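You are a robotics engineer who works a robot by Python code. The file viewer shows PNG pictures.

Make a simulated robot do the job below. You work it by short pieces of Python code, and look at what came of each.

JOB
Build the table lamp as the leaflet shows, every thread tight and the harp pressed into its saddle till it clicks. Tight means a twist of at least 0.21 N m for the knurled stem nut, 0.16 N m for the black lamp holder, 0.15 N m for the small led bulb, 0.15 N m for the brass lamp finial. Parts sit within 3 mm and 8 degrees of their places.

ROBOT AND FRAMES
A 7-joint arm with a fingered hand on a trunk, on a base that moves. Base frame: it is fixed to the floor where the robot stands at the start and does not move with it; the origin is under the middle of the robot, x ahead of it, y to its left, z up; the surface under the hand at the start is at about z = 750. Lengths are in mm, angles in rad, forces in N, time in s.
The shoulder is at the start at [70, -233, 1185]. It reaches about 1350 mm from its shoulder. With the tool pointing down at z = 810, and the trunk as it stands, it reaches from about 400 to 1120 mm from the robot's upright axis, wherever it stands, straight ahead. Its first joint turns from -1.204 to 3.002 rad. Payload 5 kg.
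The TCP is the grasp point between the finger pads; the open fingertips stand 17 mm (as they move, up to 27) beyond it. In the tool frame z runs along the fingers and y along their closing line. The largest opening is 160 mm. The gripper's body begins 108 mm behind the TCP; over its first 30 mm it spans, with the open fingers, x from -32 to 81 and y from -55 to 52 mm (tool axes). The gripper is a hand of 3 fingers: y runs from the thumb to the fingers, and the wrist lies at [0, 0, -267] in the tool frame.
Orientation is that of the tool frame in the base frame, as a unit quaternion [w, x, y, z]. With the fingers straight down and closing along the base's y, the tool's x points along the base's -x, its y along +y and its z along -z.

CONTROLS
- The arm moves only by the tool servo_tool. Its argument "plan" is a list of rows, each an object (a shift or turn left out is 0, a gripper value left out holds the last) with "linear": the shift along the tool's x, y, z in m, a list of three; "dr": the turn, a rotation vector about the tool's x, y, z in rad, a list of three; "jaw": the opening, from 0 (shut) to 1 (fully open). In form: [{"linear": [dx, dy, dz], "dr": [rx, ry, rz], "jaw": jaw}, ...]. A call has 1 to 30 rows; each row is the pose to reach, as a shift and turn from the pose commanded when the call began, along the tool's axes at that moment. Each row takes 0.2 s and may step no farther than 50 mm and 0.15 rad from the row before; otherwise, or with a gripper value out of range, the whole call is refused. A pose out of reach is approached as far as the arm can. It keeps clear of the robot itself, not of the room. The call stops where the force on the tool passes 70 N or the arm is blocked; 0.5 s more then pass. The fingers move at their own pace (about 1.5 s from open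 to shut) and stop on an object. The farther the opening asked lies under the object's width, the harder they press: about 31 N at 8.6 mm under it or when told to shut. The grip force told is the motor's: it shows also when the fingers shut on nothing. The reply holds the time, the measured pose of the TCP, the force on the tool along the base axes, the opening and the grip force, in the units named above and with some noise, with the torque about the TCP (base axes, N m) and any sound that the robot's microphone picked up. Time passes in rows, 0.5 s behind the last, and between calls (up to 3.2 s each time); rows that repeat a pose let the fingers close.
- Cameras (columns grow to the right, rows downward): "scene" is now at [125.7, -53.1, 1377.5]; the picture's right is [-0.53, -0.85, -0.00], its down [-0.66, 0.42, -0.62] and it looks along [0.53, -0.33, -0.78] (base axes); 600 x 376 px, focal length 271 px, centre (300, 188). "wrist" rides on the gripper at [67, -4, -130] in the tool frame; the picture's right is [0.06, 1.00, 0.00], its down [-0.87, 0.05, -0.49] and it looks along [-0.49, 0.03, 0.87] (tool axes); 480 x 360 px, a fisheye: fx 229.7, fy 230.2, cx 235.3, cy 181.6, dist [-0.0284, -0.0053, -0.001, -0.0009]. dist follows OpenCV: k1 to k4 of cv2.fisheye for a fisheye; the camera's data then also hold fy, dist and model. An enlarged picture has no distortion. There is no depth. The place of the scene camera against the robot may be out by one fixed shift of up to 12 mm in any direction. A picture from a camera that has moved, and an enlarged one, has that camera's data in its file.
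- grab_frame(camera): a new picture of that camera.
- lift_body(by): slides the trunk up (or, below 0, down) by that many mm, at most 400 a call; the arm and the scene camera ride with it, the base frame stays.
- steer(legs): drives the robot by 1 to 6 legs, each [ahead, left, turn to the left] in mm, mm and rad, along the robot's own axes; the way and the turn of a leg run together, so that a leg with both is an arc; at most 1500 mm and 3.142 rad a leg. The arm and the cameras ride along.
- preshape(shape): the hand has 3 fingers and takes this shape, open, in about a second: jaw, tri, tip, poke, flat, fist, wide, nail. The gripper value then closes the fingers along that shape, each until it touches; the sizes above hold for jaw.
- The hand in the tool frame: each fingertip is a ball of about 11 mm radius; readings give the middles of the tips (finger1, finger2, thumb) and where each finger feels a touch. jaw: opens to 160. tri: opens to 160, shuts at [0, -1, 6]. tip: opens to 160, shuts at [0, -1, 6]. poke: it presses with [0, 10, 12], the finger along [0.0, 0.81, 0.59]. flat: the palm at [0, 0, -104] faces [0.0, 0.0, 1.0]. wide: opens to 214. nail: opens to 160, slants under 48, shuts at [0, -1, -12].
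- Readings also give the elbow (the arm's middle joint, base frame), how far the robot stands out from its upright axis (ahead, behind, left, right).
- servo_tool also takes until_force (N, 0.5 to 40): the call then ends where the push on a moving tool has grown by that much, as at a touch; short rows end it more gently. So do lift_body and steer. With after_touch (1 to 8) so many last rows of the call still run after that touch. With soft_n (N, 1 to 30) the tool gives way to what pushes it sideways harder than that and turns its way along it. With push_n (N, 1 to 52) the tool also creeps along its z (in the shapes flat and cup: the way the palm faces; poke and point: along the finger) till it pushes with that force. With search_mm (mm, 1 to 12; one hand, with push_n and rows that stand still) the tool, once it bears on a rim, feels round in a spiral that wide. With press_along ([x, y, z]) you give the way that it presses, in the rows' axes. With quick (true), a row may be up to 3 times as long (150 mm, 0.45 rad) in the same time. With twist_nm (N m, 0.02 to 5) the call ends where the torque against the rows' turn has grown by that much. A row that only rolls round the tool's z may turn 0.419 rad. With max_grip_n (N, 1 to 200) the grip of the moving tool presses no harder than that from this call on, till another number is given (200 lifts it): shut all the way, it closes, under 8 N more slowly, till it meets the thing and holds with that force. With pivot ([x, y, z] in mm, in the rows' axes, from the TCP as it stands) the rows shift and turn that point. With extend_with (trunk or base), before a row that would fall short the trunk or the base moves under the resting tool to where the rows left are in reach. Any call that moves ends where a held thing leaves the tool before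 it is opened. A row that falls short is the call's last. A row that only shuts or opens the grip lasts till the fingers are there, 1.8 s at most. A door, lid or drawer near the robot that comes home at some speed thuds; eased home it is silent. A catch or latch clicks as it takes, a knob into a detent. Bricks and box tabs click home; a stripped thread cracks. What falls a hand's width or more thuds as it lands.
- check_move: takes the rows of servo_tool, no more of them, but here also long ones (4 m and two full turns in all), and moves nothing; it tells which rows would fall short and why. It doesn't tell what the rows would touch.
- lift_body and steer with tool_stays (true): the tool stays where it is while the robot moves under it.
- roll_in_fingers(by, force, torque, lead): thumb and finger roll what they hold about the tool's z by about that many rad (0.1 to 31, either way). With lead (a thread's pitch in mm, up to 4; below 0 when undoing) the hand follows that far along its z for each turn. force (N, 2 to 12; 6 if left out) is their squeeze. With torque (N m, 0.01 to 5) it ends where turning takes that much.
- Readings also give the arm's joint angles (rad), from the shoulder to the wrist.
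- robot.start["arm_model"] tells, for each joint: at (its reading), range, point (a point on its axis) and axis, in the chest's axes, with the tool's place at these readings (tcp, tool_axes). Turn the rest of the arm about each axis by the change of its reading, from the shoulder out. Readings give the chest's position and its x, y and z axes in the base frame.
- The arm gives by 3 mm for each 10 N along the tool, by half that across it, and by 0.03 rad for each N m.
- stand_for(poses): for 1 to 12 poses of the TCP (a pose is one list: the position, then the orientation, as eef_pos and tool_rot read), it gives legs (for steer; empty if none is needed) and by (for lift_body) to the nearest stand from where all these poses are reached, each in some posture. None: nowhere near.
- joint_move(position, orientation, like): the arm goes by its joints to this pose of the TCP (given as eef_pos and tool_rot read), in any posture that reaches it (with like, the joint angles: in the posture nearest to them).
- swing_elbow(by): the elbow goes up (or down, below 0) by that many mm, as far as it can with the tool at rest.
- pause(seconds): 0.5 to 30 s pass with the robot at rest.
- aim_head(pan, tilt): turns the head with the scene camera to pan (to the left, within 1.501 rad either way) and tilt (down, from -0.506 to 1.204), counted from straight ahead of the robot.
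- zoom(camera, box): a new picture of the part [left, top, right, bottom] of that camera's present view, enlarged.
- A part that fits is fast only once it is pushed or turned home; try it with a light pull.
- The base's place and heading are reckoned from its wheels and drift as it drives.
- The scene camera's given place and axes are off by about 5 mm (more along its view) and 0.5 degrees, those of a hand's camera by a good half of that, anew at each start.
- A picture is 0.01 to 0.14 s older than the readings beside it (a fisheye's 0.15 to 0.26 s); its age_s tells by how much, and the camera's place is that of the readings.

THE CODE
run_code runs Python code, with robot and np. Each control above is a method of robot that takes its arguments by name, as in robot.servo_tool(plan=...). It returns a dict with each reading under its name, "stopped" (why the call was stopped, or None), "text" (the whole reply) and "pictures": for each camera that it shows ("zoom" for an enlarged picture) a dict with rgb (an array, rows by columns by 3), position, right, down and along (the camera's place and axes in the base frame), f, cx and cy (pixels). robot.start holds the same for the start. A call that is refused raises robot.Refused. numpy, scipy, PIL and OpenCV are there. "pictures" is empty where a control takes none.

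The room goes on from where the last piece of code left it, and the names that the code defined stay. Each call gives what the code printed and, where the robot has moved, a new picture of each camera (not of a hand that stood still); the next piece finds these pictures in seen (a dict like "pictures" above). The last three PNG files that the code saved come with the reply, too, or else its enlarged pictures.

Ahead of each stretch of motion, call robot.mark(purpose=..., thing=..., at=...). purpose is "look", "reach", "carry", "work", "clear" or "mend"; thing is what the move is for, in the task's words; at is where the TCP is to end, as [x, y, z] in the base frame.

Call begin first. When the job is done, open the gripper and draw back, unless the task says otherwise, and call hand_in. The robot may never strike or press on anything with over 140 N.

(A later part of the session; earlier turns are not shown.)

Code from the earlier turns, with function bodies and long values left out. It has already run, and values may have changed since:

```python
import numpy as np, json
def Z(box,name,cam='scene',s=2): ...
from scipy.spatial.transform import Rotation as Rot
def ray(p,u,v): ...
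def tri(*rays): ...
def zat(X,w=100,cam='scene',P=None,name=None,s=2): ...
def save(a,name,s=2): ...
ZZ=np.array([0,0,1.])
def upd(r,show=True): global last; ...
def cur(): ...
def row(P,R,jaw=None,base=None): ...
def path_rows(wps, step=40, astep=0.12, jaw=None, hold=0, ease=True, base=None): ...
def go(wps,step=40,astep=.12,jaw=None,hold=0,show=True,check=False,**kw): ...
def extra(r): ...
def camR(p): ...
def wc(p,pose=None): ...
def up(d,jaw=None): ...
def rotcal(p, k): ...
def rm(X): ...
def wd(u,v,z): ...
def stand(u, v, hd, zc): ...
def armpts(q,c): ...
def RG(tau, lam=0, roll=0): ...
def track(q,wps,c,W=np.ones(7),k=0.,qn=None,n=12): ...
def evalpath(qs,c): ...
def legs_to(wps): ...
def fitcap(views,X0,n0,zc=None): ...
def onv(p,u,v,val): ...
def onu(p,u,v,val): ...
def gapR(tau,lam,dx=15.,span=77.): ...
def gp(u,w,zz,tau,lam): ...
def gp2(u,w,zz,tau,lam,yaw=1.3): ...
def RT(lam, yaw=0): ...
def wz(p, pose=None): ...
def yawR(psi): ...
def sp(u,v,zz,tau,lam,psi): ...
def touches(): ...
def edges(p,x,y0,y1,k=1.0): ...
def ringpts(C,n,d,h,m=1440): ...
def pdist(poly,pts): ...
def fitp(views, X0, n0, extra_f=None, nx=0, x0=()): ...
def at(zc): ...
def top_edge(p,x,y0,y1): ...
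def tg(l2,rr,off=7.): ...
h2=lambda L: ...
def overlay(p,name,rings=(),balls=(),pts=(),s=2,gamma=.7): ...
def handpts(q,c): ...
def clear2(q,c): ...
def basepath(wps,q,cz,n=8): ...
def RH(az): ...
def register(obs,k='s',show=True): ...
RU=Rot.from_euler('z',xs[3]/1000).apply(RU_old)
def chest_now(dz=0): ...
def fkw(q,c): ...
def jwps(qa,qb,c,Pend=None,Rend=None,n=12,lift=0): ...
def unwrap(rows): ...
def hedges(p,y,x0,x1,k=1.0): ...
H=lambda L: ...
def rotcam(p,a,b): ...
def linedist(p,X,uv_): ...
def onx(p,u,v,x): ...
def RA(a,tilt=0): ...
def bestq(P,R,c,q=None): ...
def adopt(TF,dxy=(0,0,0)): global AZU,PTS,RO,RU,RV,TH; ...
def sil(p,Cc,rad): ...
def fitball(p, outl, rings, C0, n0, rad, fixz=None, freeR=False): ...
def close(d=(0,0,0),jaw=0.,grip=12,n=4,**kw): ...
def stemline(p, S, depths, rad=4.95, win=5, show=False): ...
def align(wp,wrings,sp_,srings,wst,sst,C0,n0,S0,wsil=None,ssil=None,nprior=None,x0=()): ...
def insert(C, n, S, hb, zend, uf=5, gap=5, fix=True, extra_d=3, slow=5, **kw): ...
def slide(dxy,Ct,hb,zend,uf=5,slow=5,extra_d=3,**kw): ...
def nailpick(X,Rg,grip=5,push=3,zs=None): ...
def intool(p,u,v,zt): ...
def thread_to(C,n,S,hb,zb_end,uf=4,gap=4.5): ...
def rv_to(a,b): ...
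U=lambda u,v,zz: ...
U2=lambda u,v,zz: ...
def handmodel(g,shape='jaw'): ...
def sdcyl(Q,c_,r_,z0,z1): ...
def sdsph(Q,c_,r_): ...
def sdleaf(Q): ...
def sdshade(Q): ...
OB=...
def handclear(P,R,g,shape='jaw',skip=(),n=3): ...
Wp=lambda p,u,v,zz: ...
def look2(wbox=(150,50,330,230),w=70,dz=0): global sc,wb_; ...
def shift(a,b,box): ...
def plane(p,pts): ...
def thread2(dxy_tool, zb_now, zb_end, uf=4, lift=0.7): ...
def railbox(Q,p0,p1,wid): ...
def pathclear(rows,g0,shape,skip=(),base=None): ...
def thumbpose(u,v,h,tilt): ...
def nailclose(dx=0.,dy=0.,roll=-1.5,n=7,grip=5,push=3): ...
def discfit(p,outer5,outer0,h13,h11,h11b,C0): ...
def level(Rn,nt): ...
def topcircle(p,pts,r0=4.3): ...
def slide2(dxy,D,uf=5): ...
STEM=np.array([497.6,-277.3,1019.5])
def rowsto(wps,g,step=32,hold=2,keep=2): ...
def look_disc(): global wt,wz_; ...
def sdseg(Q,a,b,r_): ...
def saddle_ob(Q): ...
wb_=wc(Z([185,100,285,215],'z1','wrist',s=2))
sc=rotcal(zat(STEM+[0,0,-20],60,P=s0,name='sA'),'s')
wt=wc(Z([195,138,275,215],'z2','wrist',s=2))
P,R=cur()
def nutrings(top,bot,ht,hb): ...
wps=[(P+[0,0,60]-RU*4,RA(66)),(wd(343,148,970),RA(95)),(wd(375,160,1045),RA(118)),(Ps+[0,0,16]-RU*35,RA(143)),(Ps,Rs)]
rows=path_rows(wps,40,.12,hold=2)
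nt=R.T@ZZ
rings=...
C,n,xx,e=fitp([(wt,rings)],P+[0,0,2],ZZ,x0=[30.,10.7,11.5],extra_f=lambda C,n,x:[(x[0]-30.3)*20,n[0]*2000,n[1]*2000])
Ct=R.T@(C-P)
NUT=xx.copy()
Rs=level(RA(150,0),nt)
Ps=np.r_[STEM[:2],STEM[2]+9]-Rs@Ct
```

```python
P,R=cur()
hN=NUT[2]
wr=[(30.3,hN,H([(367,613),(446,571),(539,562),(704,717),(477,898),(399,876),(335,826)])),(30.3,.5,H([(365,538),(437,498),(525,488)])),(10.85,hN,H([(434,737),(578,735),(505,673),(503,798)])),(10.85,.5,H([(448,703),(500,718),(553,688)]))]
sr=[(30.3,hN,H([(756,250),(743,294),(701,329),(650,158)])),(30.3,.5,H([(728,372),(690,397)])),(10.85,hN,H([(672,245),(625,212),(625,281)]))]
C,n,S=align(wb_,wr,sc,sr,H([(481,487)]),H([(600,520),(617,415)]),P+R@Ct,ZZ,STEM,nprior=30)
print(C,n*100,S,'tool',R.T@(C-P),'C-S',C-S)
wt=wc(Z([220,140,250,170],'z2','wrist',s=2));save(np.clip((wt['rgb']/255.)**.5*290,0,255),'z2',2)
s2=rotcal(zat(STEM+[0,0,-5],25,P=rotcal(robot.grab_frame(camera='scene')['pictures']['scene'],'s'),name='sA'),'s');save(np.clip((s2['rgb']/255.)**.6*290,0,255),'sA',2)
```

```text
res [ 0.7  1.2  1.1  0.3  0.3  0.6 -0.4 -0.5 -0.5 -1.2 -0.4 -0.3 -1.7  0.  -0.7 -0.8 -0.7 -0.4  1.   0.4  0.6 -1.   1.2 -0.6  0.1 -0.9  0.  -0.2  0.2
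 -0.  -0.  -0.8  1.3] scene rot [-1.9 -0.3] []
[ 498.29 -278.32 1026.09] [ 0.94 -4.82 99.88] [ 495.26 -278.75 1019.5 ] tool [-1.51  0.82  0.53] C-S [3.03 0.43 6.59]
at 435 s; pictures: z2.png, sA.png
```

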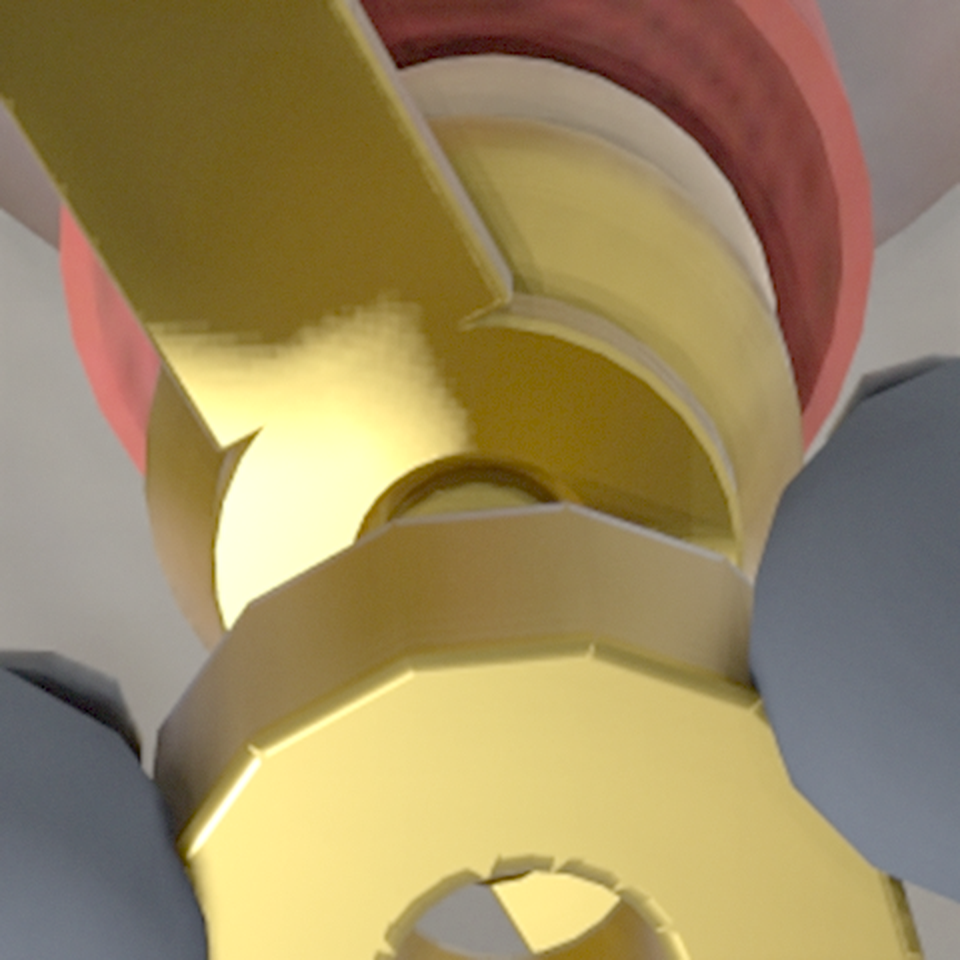

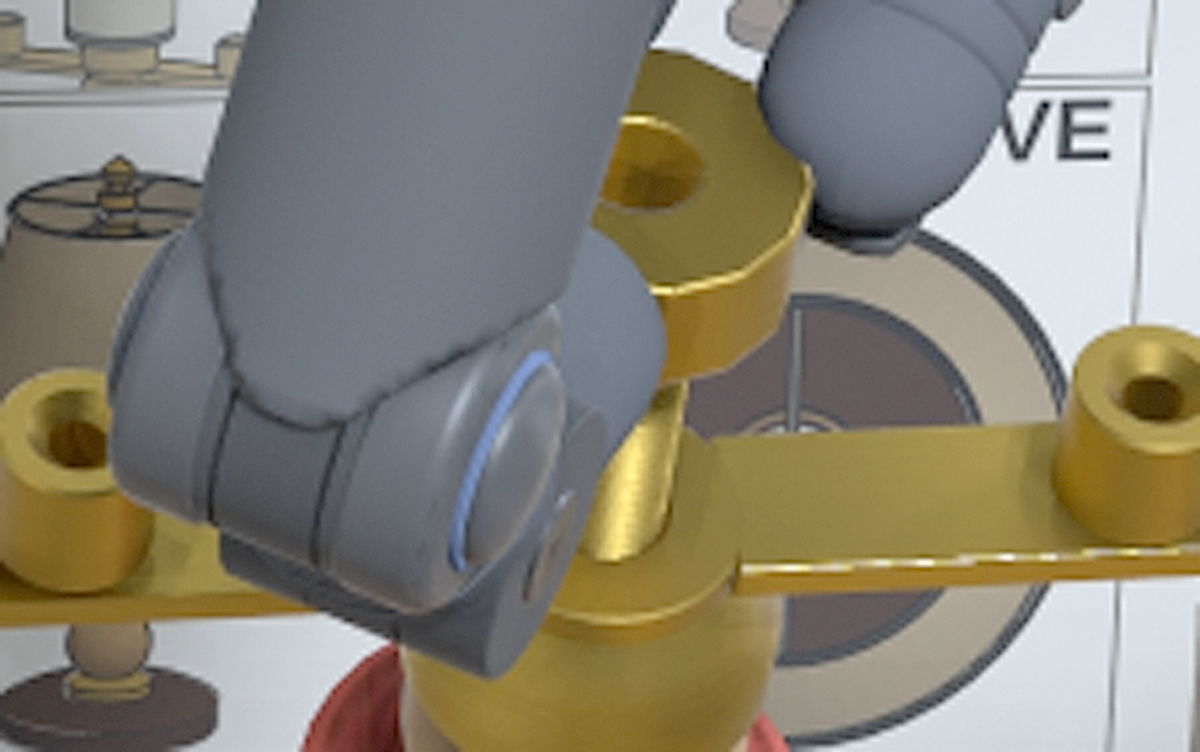

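```python
for zz in(1019.5,1020.5,1021.5):
    q=R.T@(Wp(wt,500,880,zz)-P);print(zz,'far edge',q,'centre x',q[0]+4.2)
for zz in(995,996,997):
    q=R.T@(Wp(wt,472,484,zz)-P);print(zz,'near edge',q,'centre x',q[0]-4.9)
print('S tool',R.T@(S-P),'STEM tool',R.T@(STEM-P))
# heights from the scene picture: cups and stem
print(tri(ray(wb_,*H([(184,95)])[0]),ray(sc,*H([(201,443)])[0])))
cr=Wp(sc,1012,407,1010);cl=Wp(sc,201,443,1010);print(cr,cl,(cr+cl)/2,np.linalg.norm(cr-cl))
```

```text
1019.5 far edge [-7.34  0.9   7.15] centre x -3.135767515708773
1020.5 far edge [-6.78  0.86  6.15] centre x -2.575963799550512
1021.5 far edge [-6.22  0.82  5.14] centre x -2.0161600833922364
995 near edge [ 1.01 -0.85 31.59] centre x -3.8862929139168094
996 near edge [ 1.44 -0.88 30.58] centre x -3.4632341912021394
997 near edge [ 1.86 -0.9  29.58] centre x -3.0401754684874147
S tool [-4.5   0.31  7.13] STEM tool [-1.84 -0.42  7.11]
(array([ 528.75, -241.97, 1010.52]), [0.458039367804454, 0.45803936780453114])
[ 464.54 -315.34 1010.  ] [ 528.73 -242.68 1010.  ] [ 496.63 -279.01 1010.  ] 96.95089771348938
at 435 s; pictures: none, as the robot has not moved
```

```python
P,R=cur();d=R@np.array([-2.2,-.8,0]);d[2]=0
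rows=[row(P+d-[0,0,k],R) for k in (2.5,4.5,6,7.5,9,10.5,12,14,16,18,20)]
r=upd(robot.servo_tool(plan=rows,until_force=2.5));print(P[2]-cur()[0][2])
wt=wc(Z([205,150,265,210],'z2','wrist',s=2));save(np.clip((wt['rgb']/255.)**.7*270,0,255),'z2',2)
s2=rotcal(zat(STEM+[0,0,-5],25,P=rotcal(robot.grab_frame(camera='scene')['pictures']['scene'],'s'),name='sA'),'s');save(np.clip((s2['rgb']/255.)**.6*290,0,255),'sA',2)
```

```text
t 437.9 stop None pos [495.9, -277.4, 1008.6] az 16.2 tilt 0.3 roll 0.6 F [0.1, -0.5, -0.7] T [-0.02, -0.02, 0.0] gap 17.8 grip 9.8
     {'fingertips': [[15.0, 18.8, -12.2], [-15.1, 17.7, -11.2], [-0.1, -22.8, -12.9]], 'touch': [[9.2, 12.1, -6.5], [-10.7, 11.6, -5.0], [1.3, -14.9, -13.4]], 'joint angles': [1.976, 0.724, -2.22, 2.182, -1.114, 0.03, -2.637], 'elbow': [196.4, -497.4, 1560.2], "joints allow a turn about the tool's z of": [5.585, -0.349]}
17.999999999999886
at 438 s; pictures: scene, wrist, z2.png, sA.png
```

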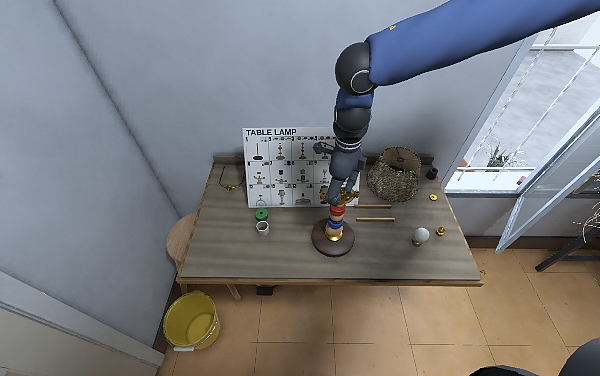

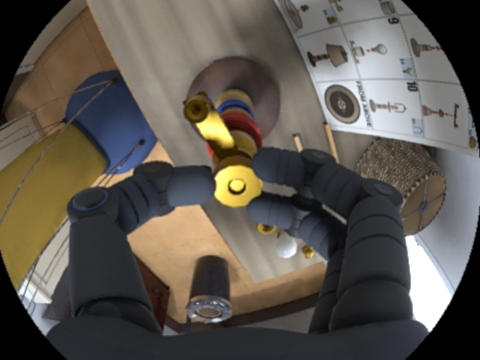

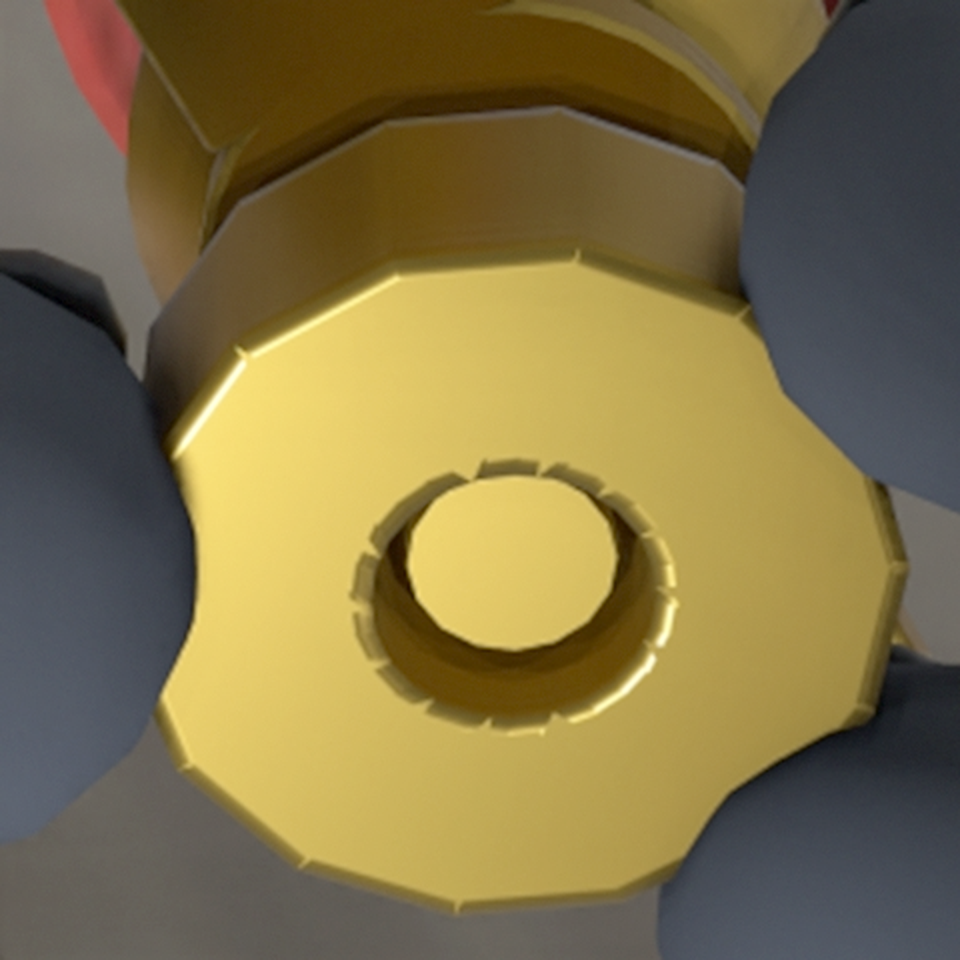

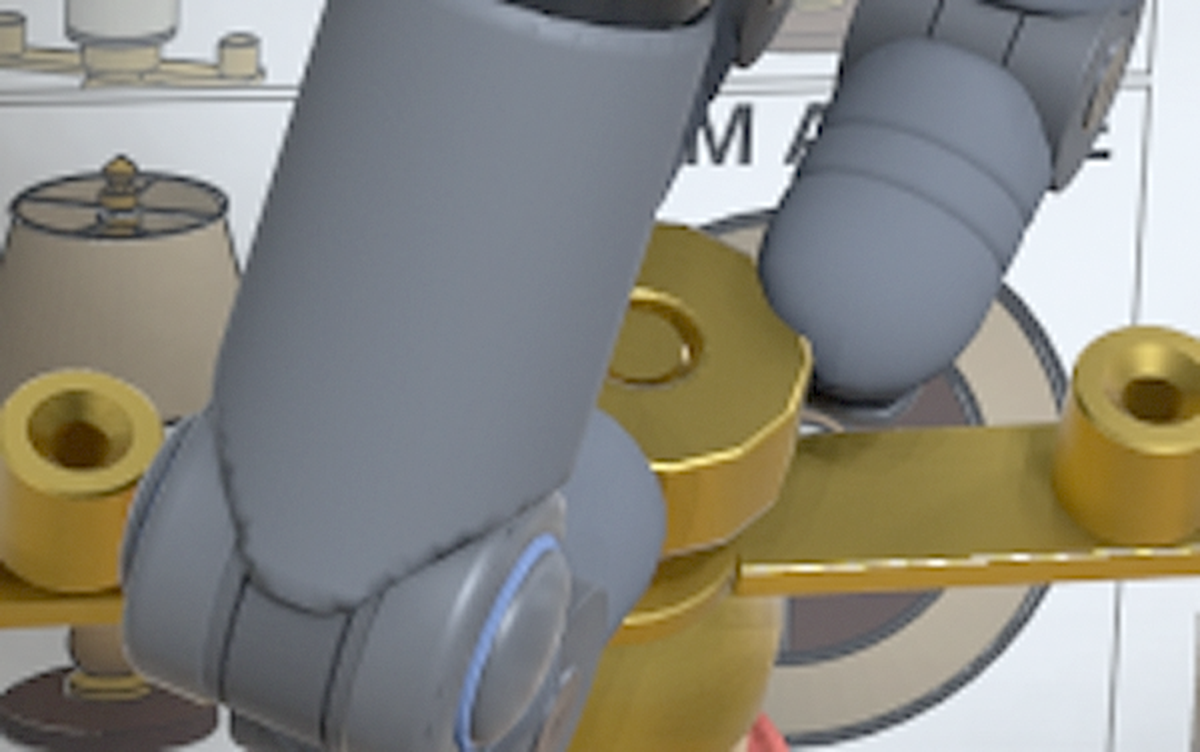

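```python
P,R=cur()
rows=[row(P-[0,0,k],R) for k in (1.5,3,4.5,6,7.5,9,10.5,12,13)]
r=upd(robot.servo_tool(plan=rows,until_force=2.5));print(P[2]-cur()[0][2]);extra(r)
wt=wc(Z([205,150,265,210],'z2','wrist',s=2));save(np.clip((wt['rgb']/255.)**.7*270,0,255),'z2',2)
s2=rotcal(zat(STEM+[0,0,-10],45,P=rotcal(robot.grab_frame(camera='scene')['pictures']['scene'],'s'),name='sA'),'s');save(np.clip((s2['rgb']/255.)**.6*290,0,255),'sA',2)
```

```text
t 440.0 stop stopped in row 8: the force on the tool changed by as much as was asked; the commanded pose now lies on the row's line, as far along as the tool got pos [496.2, -276.2, 1000.6] az 16.2 tilt 0.3 roll 0.6 F [-0.5, -0.5, -1.6] T [0.01, 0.01, 0.02] gap 17.9 grip 10.2
     {'fingertips': [[14.9, 18.1, -12.1], [-15.3, 18.3, -11.9], [-0.1, -22.8, -12.9]], 'touch': [[9.0, 12.3, -6.4], [-8.8, 11.1, -4.8], [1.5, -13.6, -13.4]], 'joint angles': [1.962, 0.723, -2.22, 2.176, -1.11, 0.017, -2.641], 'elbow': [198.4, -500.9, 1558.7], "joints allow a turn about the tool's z of": [5.585, -0.349], 'stopped in row 8': "the force on the tool changed by as much as was asked; the commanded pose now lies on the row's line, as far along as the tool got"}
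8.0
['touch: [[9.0, 12.3, -6.4], [-8.8, 11.1, -4.8], [1.5, -13.6, -13.4]]', "joints allow a turn about the tool's z of: [5.585, -0.349]", "stopped in row 8: the force on the tool changed by as much as was asked; the commanded pose now lies on the row's line, as far along as the tool got"]
at 440 s; pictures: scene, wrist, z2.png, sA.png
```

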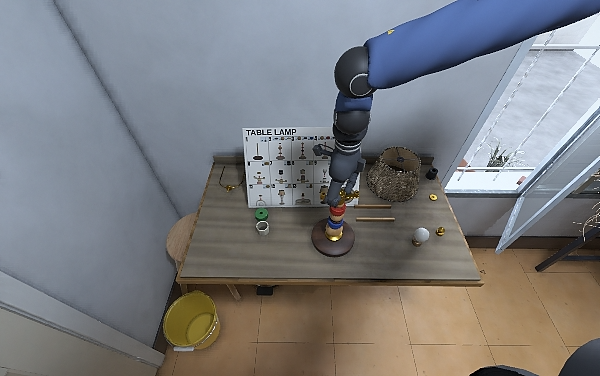

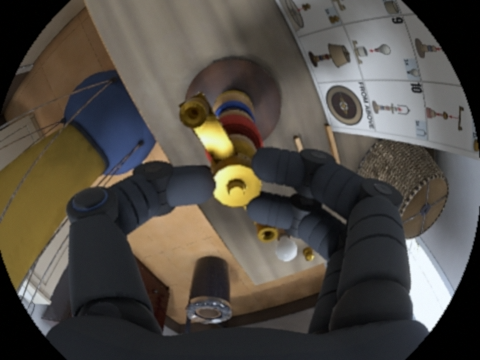

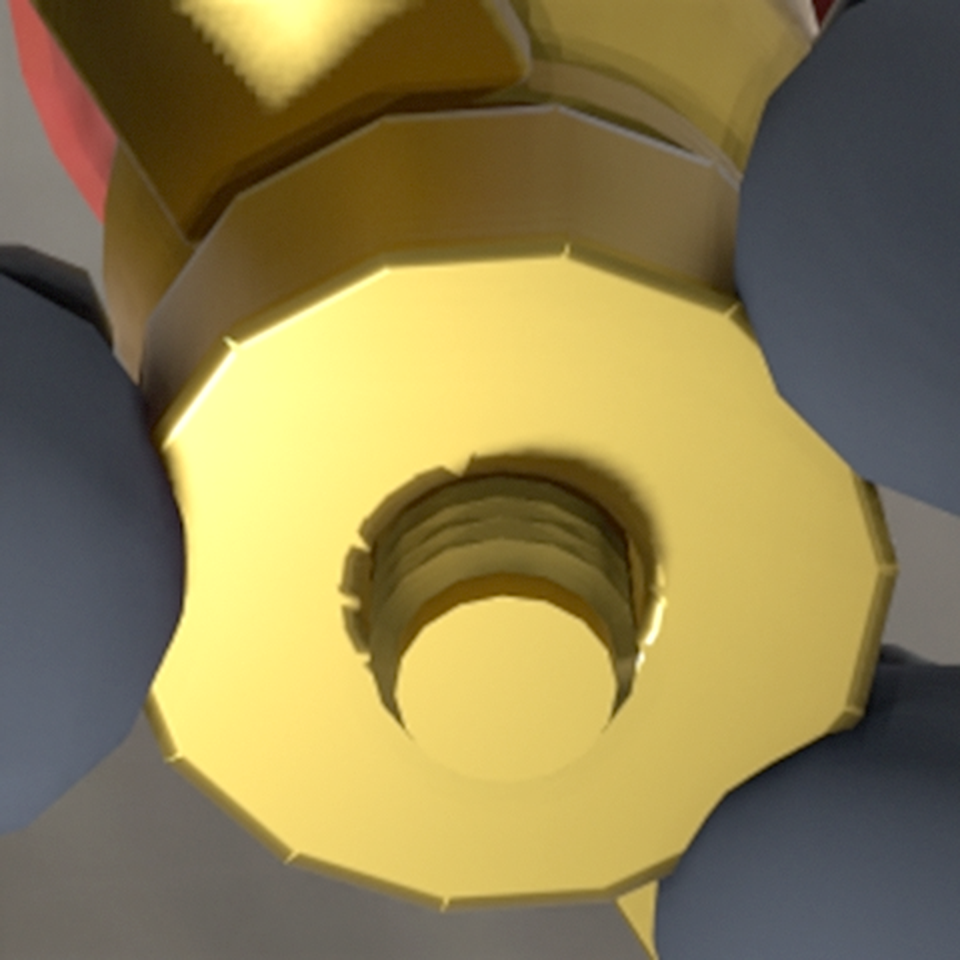

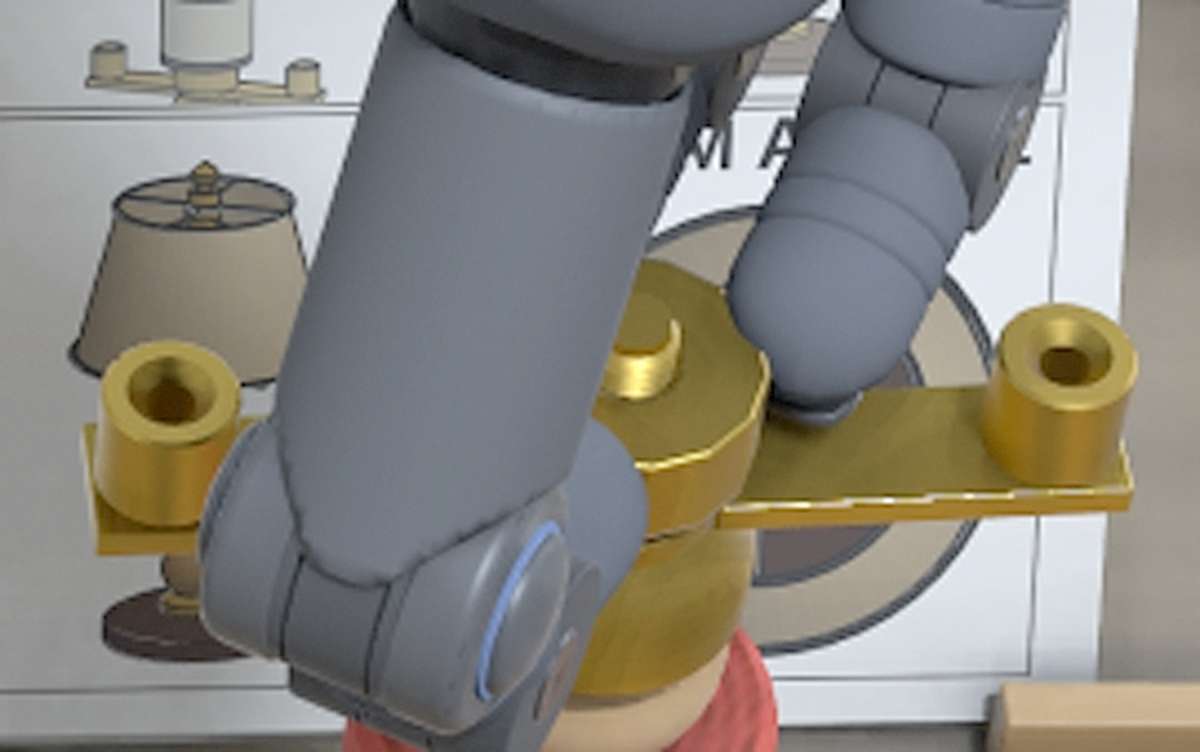

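```python
robot.mark(purpose='work',thing='knurled stem nut',at=[496.2,-276.5,997.])
r=upd(robot.roll_in_fingers(by=0.4,force=8,torque=0.15,lead=1.5));extra(r)
wt=wc(Z([195,138,275,215],'z2','wrist',s=2));save(np.clip((wt['rgb']/255.)**.7*270,0,255),'z2',2)
```

```text
t 445.4 stop None pos [496.7, -275.7, 1000.1] az 353.6 tilt 0.1 roll 0.6 F [0.6, 0.3, -0.6] T [-0.02, -0.04, 0.0] gap 25.9 grip 0.1
     {'mean force': [-0.34, 0.29, -0.26], 'fingertips': [[15.1, 22.8, -11.7], [-14.9, 23.5, -10.8], [0.2, -25.5, -12.1]], 'joint angles': [1.857, 0.773, -2.068, 2.171, -1.225, -0.005, -2.262], 'elbow': [183.1, -512.7, 1512.1], 'fingers rolled': 0.401, 'strokes': 1}
['mean force: [-0.34, 0.29, -0.26]', 'fingers rolled: 0.401', 'strokes: 1']
at 445 s; pictures: scene, wrist, z2.png
```

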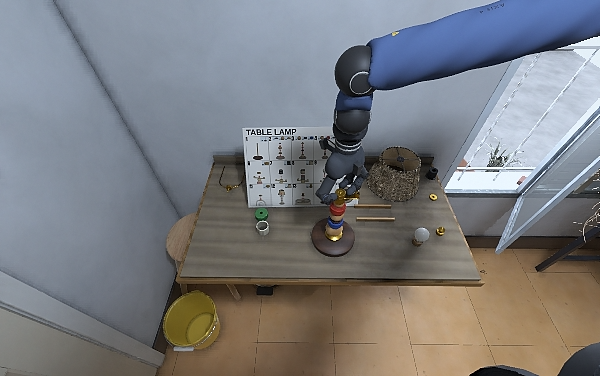

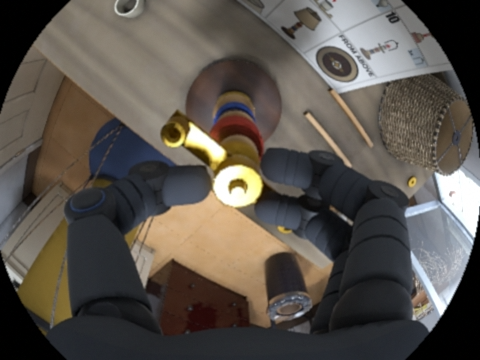

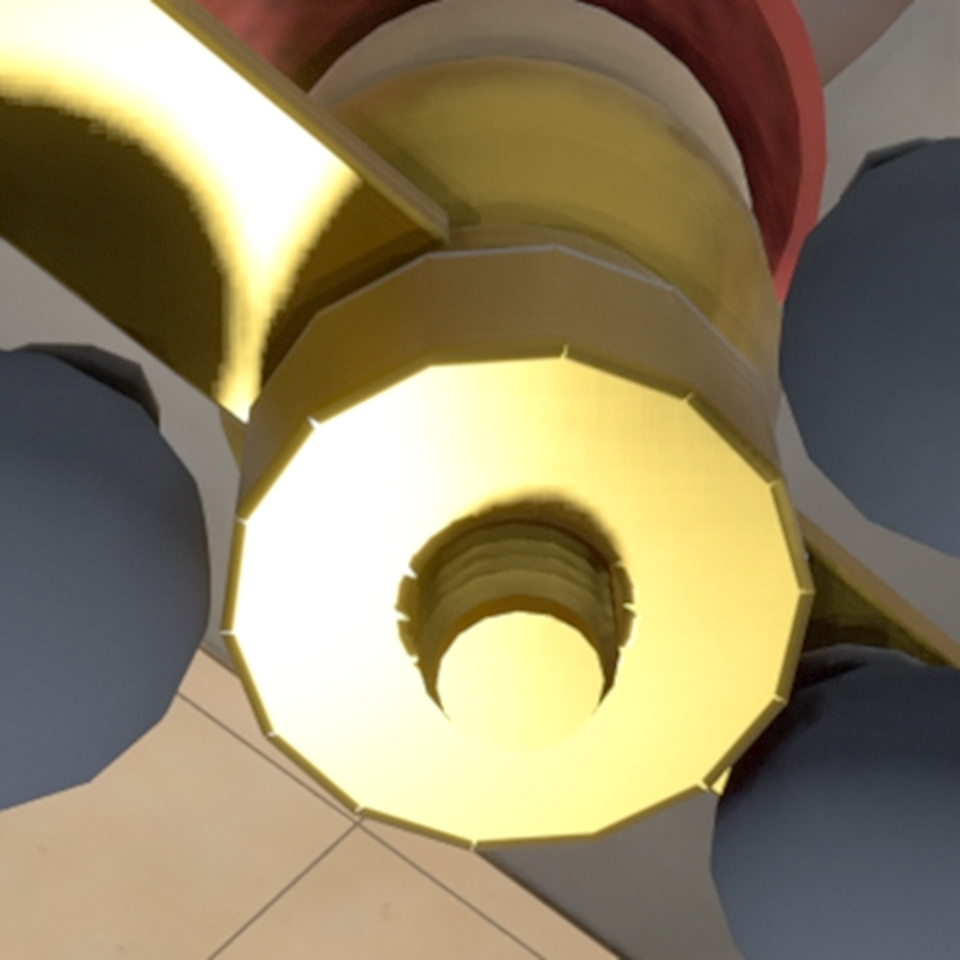

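```python
P,R=cur()
AX=np.array([496.3,-277.65,0.])
PIV=np.array([0,2.0,0])
def onaxis(a,zz,piv=None):
    R_=RA(a);p=PIV if piv is None else piv
    return np.r_[AX[:2],zz]-R_@p,R_
robot.mark(purpose='reach',thing='knurled stem nut',at=[496.3,-277.6,1019.])
wps=[(P+[0,0,8],RA(133)),(onaxis(150,1024)),(onaxis(164,1036))]
go(wps,step=14,astep=.13,check=True,show=False)
r=upd(robot.preshape(shape='jaw'),False)
P,R=cur();g=40/160
Pn,Rn=onaxis(164,1024)
rows=[row(P,R,g)]+[row(P+(Pn-P)*s,Rn,g) for s in(.3,.7,1,1,1)]
r=upd(robot.servo_tool(plan=rows))
wt=wc(Z([165,110,305,230],'z2','wrist',s=2))
s2=rotcal(zat(STEM+[0,0,-10],50,P=rotcal(robot.grab_frame(camera='scene')['pictures']['scene'],'s'),name='sA'),'s');save(np.clip((s2['rgb']/255.)**.6*290,0,255),'sA',2)
```

```text
t 451.7 stop None pos [494.2, -274.1, 1025.1] az 30.3 tilt 0.3 roll 0.2 F [0.5, 0.3, 0.1] T [0.04, 0.04, -0.01] gap 39.3 grip 0.1
     {'mean force': [0.36, -0.01, -0.4], 'fingertips': [[14.7, 30.3, 6.7], [-14.5, 30.3, 6.2], [-0.1, -32.0, 3.6]], 'joint angles': [1.899, 0.78, -2.07, 2.189, -1.23, 0.031, -2.89], 'elbow': [176.4, -513.3, 1532.9], "joints allow a turn about the tool's z of": [5.934, 0.0]}
at 452 s; pictures: scene, wrist, z2.png, sA.png
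```

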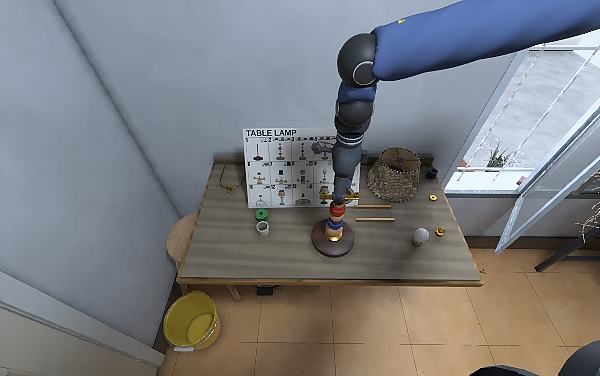

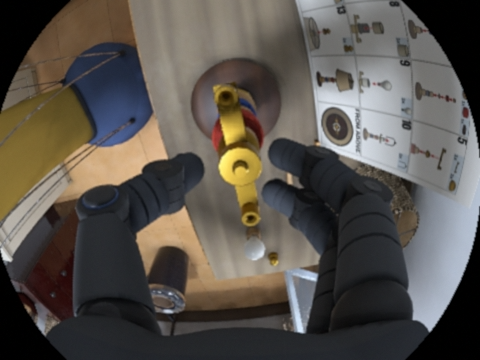

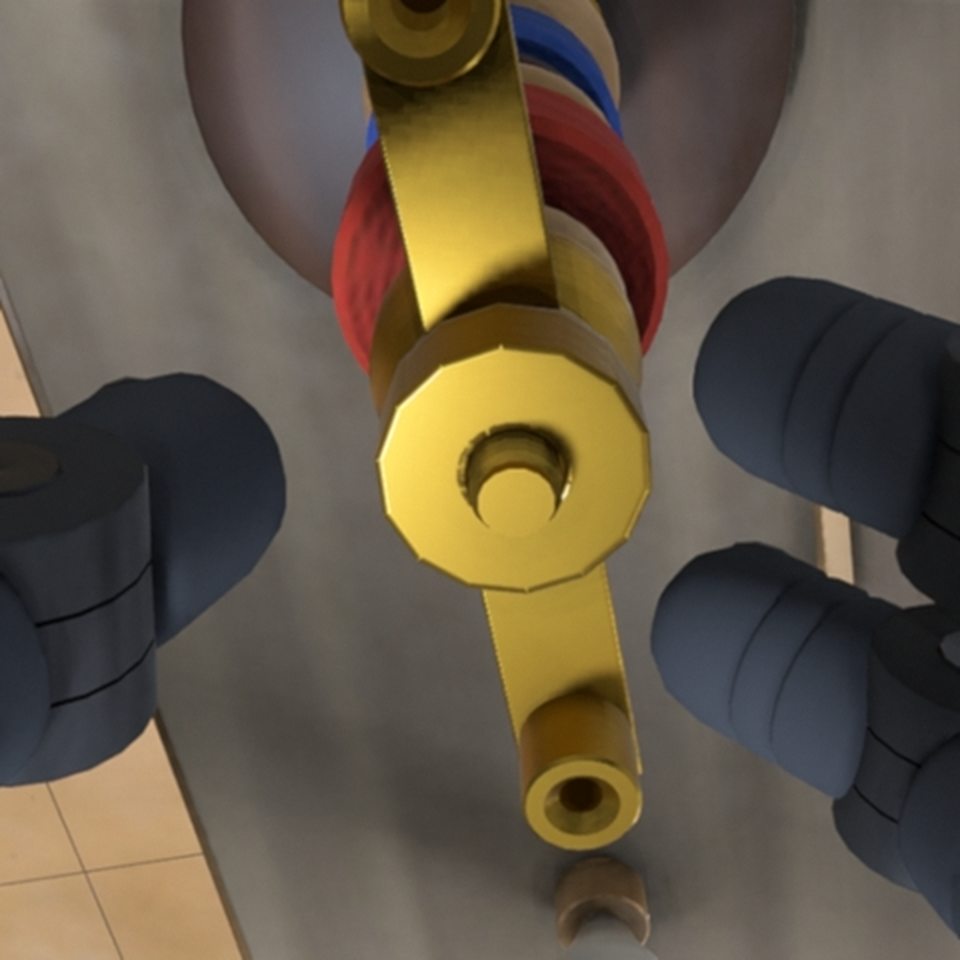

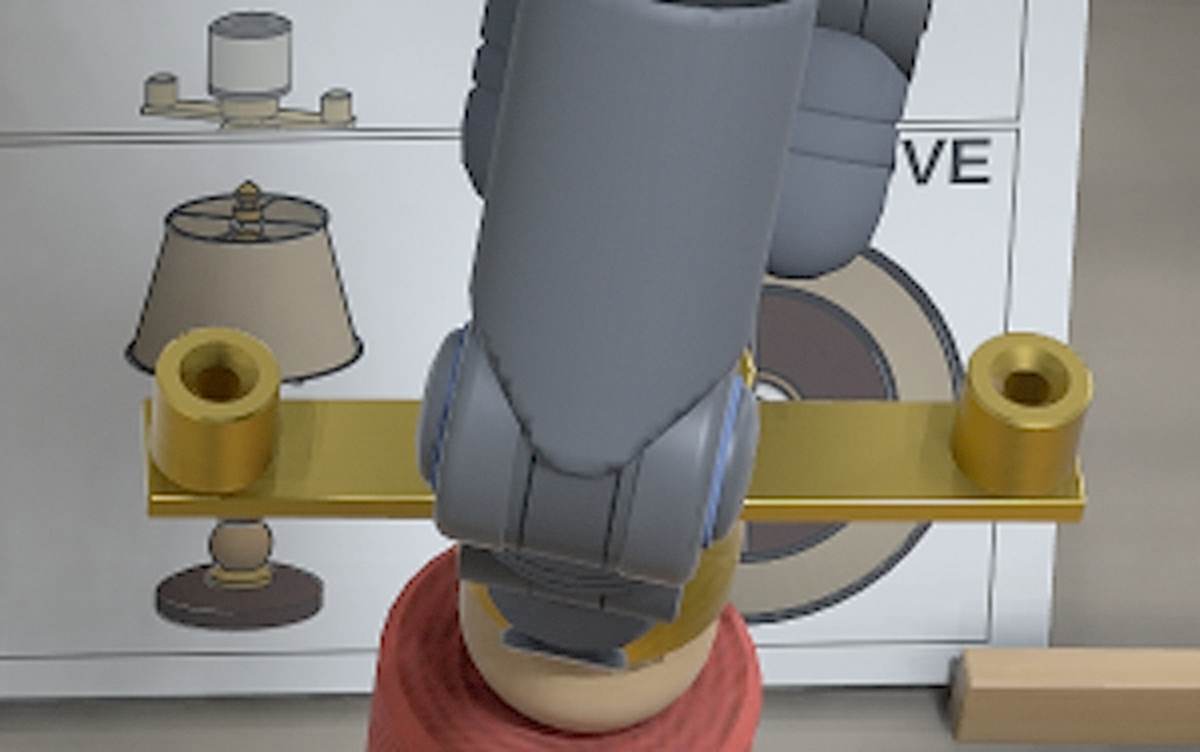

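```python
P,R=cur()
def sadyaw(p,l,r_,zz=1010):
    a,b=Wp(p,*l,zz),Wp(p,*r_,zz);d=rm(b)-rm(a);return round(np.degrees(np.arctan2(d[1],d[0])),1),rm((a+b)/2).round(1),round(np.linalg.norm(d),1)
print(sadyaw(s2,(217,372),(1029,376)))
for zz in(1012,1013.5,1015):
    c_=Wp(wt,515,467,zz);print(zz,R.T@(c_-P),np.linalg.norm(Wp(wt,378,461,zz)-Wp(wt,651,487,zz)))
print(R.T@(Wp(wt,517,502,1019.5)-P), R.T@(np.r_[AX[:2],1019.5]-P))
for nm,uv_,zt in(('f1',(790,378),6),('f2',(738,632),6),('th',(192,475),4.5)):print(nm,intool(wt,*uv_,zt))
```

```text
(np.float64(-1.5), array([ 492.1,  189.5, 1010. ]), np.float64(96.7))
1012 [ 0.44  3.3  13.11] 29.913483996992387
1013.5 [ 1.16  3.22 11.6 ] 29.5996151807958
1015 [ 1.88  3.13 10.1 ] 29.285746364599113
[0.02 3.38 5.61] [0.05 4.11 5.61]
f1 [15.35 29.59  6.  ]
f2 [-14.7   28.84   6.  ]
th [  1.64 -30.08   4.5 ]
at 452 s; pictures: none, as the robot has not moved
```

```python
def spinrows(ang,dz=0.,piv=None,rate=.38,jaw=None,dzf=None,ease=True):
    p=PIV if piv is None else np.array(piv,float)
    n=int(np.ceil(abs(ang)/rate+(1.0 if ease else 0)));w=np.ones(n)
    if ease and n>=4:w[0]=.55;w[-1]=.45
    s=np.cumsum(w)/w.sum();rows=[]
    for k in s:
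        th=ang*k;l=p-Rot.from_euler('z',th).apply(p)+[0,0,dz*k+(dzf(k) if dzf else 0)]
        d=dict(linear=[float(v)/1000 for v in l],dr=[0,0,float(th)])
        if jaw is not None:d['jaw']=float(jaw)
        rows.append(d)
    return rows
r=upd(robot.servo_tool(plan=[dict(linear=[0,.0005,.003],dr=[0,0,0]),dict(linear=[0,.001,.006],dr=[0,0,0]),dict(linear=[0,.001,.007],dr=[0,0,0],jaw=0.2),dict(linear=[0,.001,.007],dr=[0,0,0],jaw=0.),dict(linear=[0,.001,.007],dr=[0,0,0],jaw=0.)],max_grip_n=9))
wt=wc(Z([200,125,280,205],'z2','wrist',s=2))
rows=spinrows(5.75,1.4);print(len(rows));print(robot.check_move(plan=rows)['text'])
```

```text
t 454.0 stop None pos [494.2, -277.1, 1018.2] az 30.3 tilt 0.3 roll 0.2 F [1.4, -0.7, -0.3] T [-0.01, -0.02, 0.0] gap 21.1 grip 6.5
     {'mean force': [0.79, -0.76, 0.25], 'fingertips': [[14.4, 20.2, 5.1], [-15.5, 20.4, 5.8], [0.2, -23.5, 4.9]], 'touch': [[10.0, 12.2, 5.8], [-11.4, 12.3, 5.9], [1.0, -12.6, 4.6]], 'joint angles': [1.888, 0.78, -2.073, 2.182, -1.225, 0.021, -2.897], 'elbow': [178.3, -509.6, 1530.3], "joints allow a turn about the tool's z of": [5.934, 0.0]}
17
every row is in reach
fingertips at the last pose, as now bent (base frame): [[519.0, -274.0, 1010.0], [504.0, -300.0, 1011.0], [475.0, -266.0, 1011.0]]
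at 454 s; pictures: scene, wrist, z2.png
```

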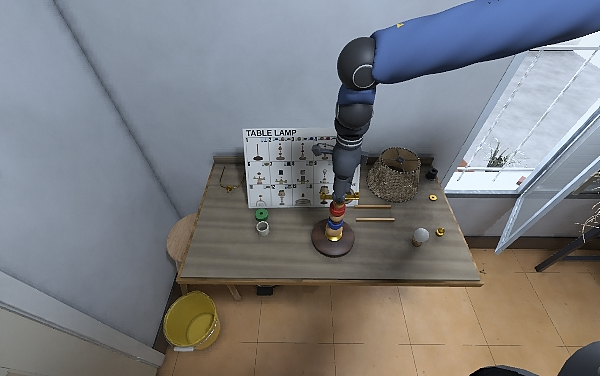

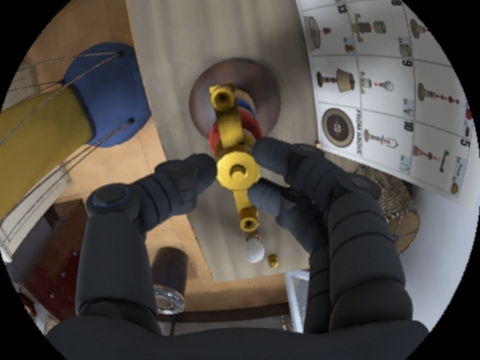

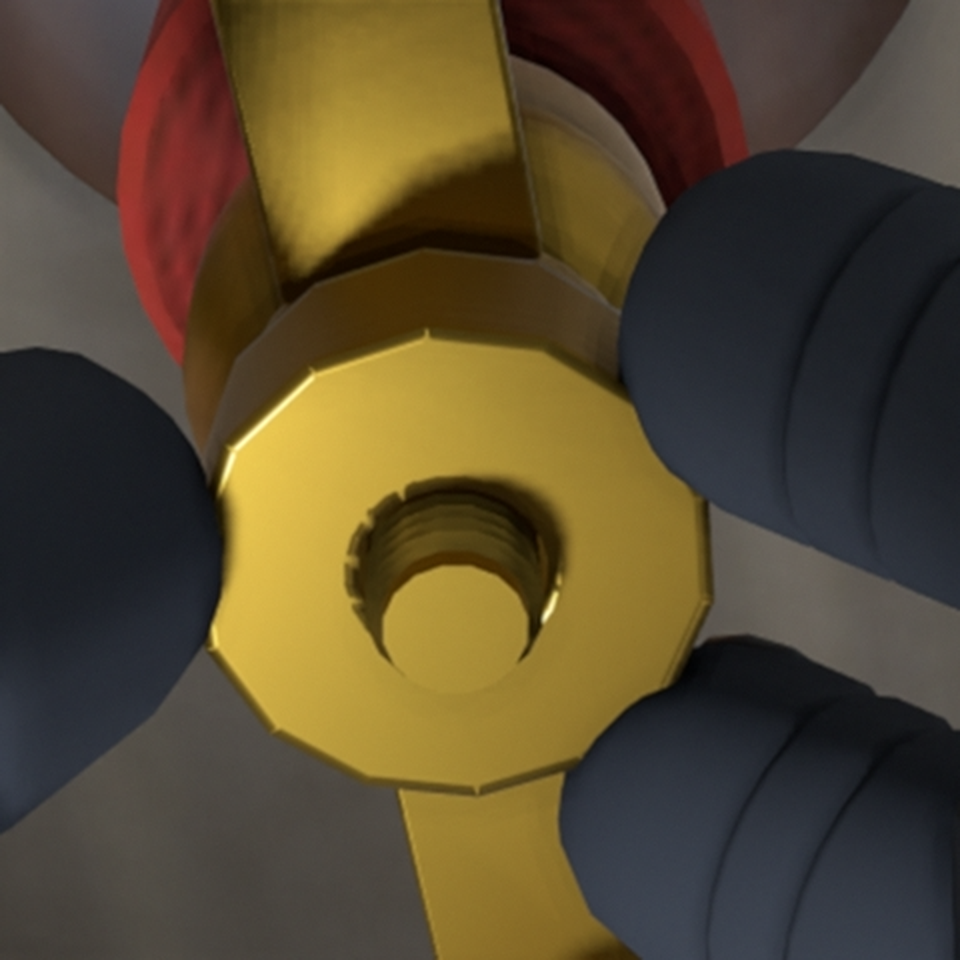

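```python
robot.mark(purpose='work',thing='knurled stem nut',at=[496.3,-277.6,1016.5])
def looknut():
    global wt,s2
    wt=wc(Z([200,125,280,205],'z2','wrist',s=2));save(np.clip((wt['rgb']/255.)**.75*265,0,255),'z2',2)
    s2=rotcal(zat(STEM+[0,0,-10],50,P=rotcal(robot.grab_frame(camera='scene')['pictures']['scene'],'s'),name='sA'),'s');save(np.clip((s2['rgb']/255.)**.6*290,0,255),'sA',2)
r=upd(robot.servo_tool(plan=rows,twist_nm=0.12));extra(r)
looknut()
```

```text
t 457.9 stop None pos [494.6, -277.4, 1017.0] az 60.7 tilt 0.4 roll 0.2 F [1.9, 0.7, 1.0] T [0.01, 0.0, 0.01] gap 20.6 grip 8.6
     {'fingertips': [[14.4, 20.2, 5.1], [-14.9, 19.2, 5.9], [-0.2, -22.2, 5.0]], 'touch': [[11.2, 13.1, 5.8], [-10.9, 11.7, 5.6], [1.4, -13.1, 6.1]], 'joint angles': [1.801, 0.812, -1.948, 2.178, -1.316, 0.003, 2.84], 'elbow': [170.9, -521.9, 1489.1], "joints allow a turn about the tool's z of": [0.175, -5.76]}
['touch: [[11.2, 13.1, 5.8], [-10.9, 11.7, 5.6], [1.4, -13.1, 6.1]]', "joints allow a turn about the tool's z of: [0.175, -5.76]"]
at 458 s; pictures: scene, wrist, z2.png, sA.png
```

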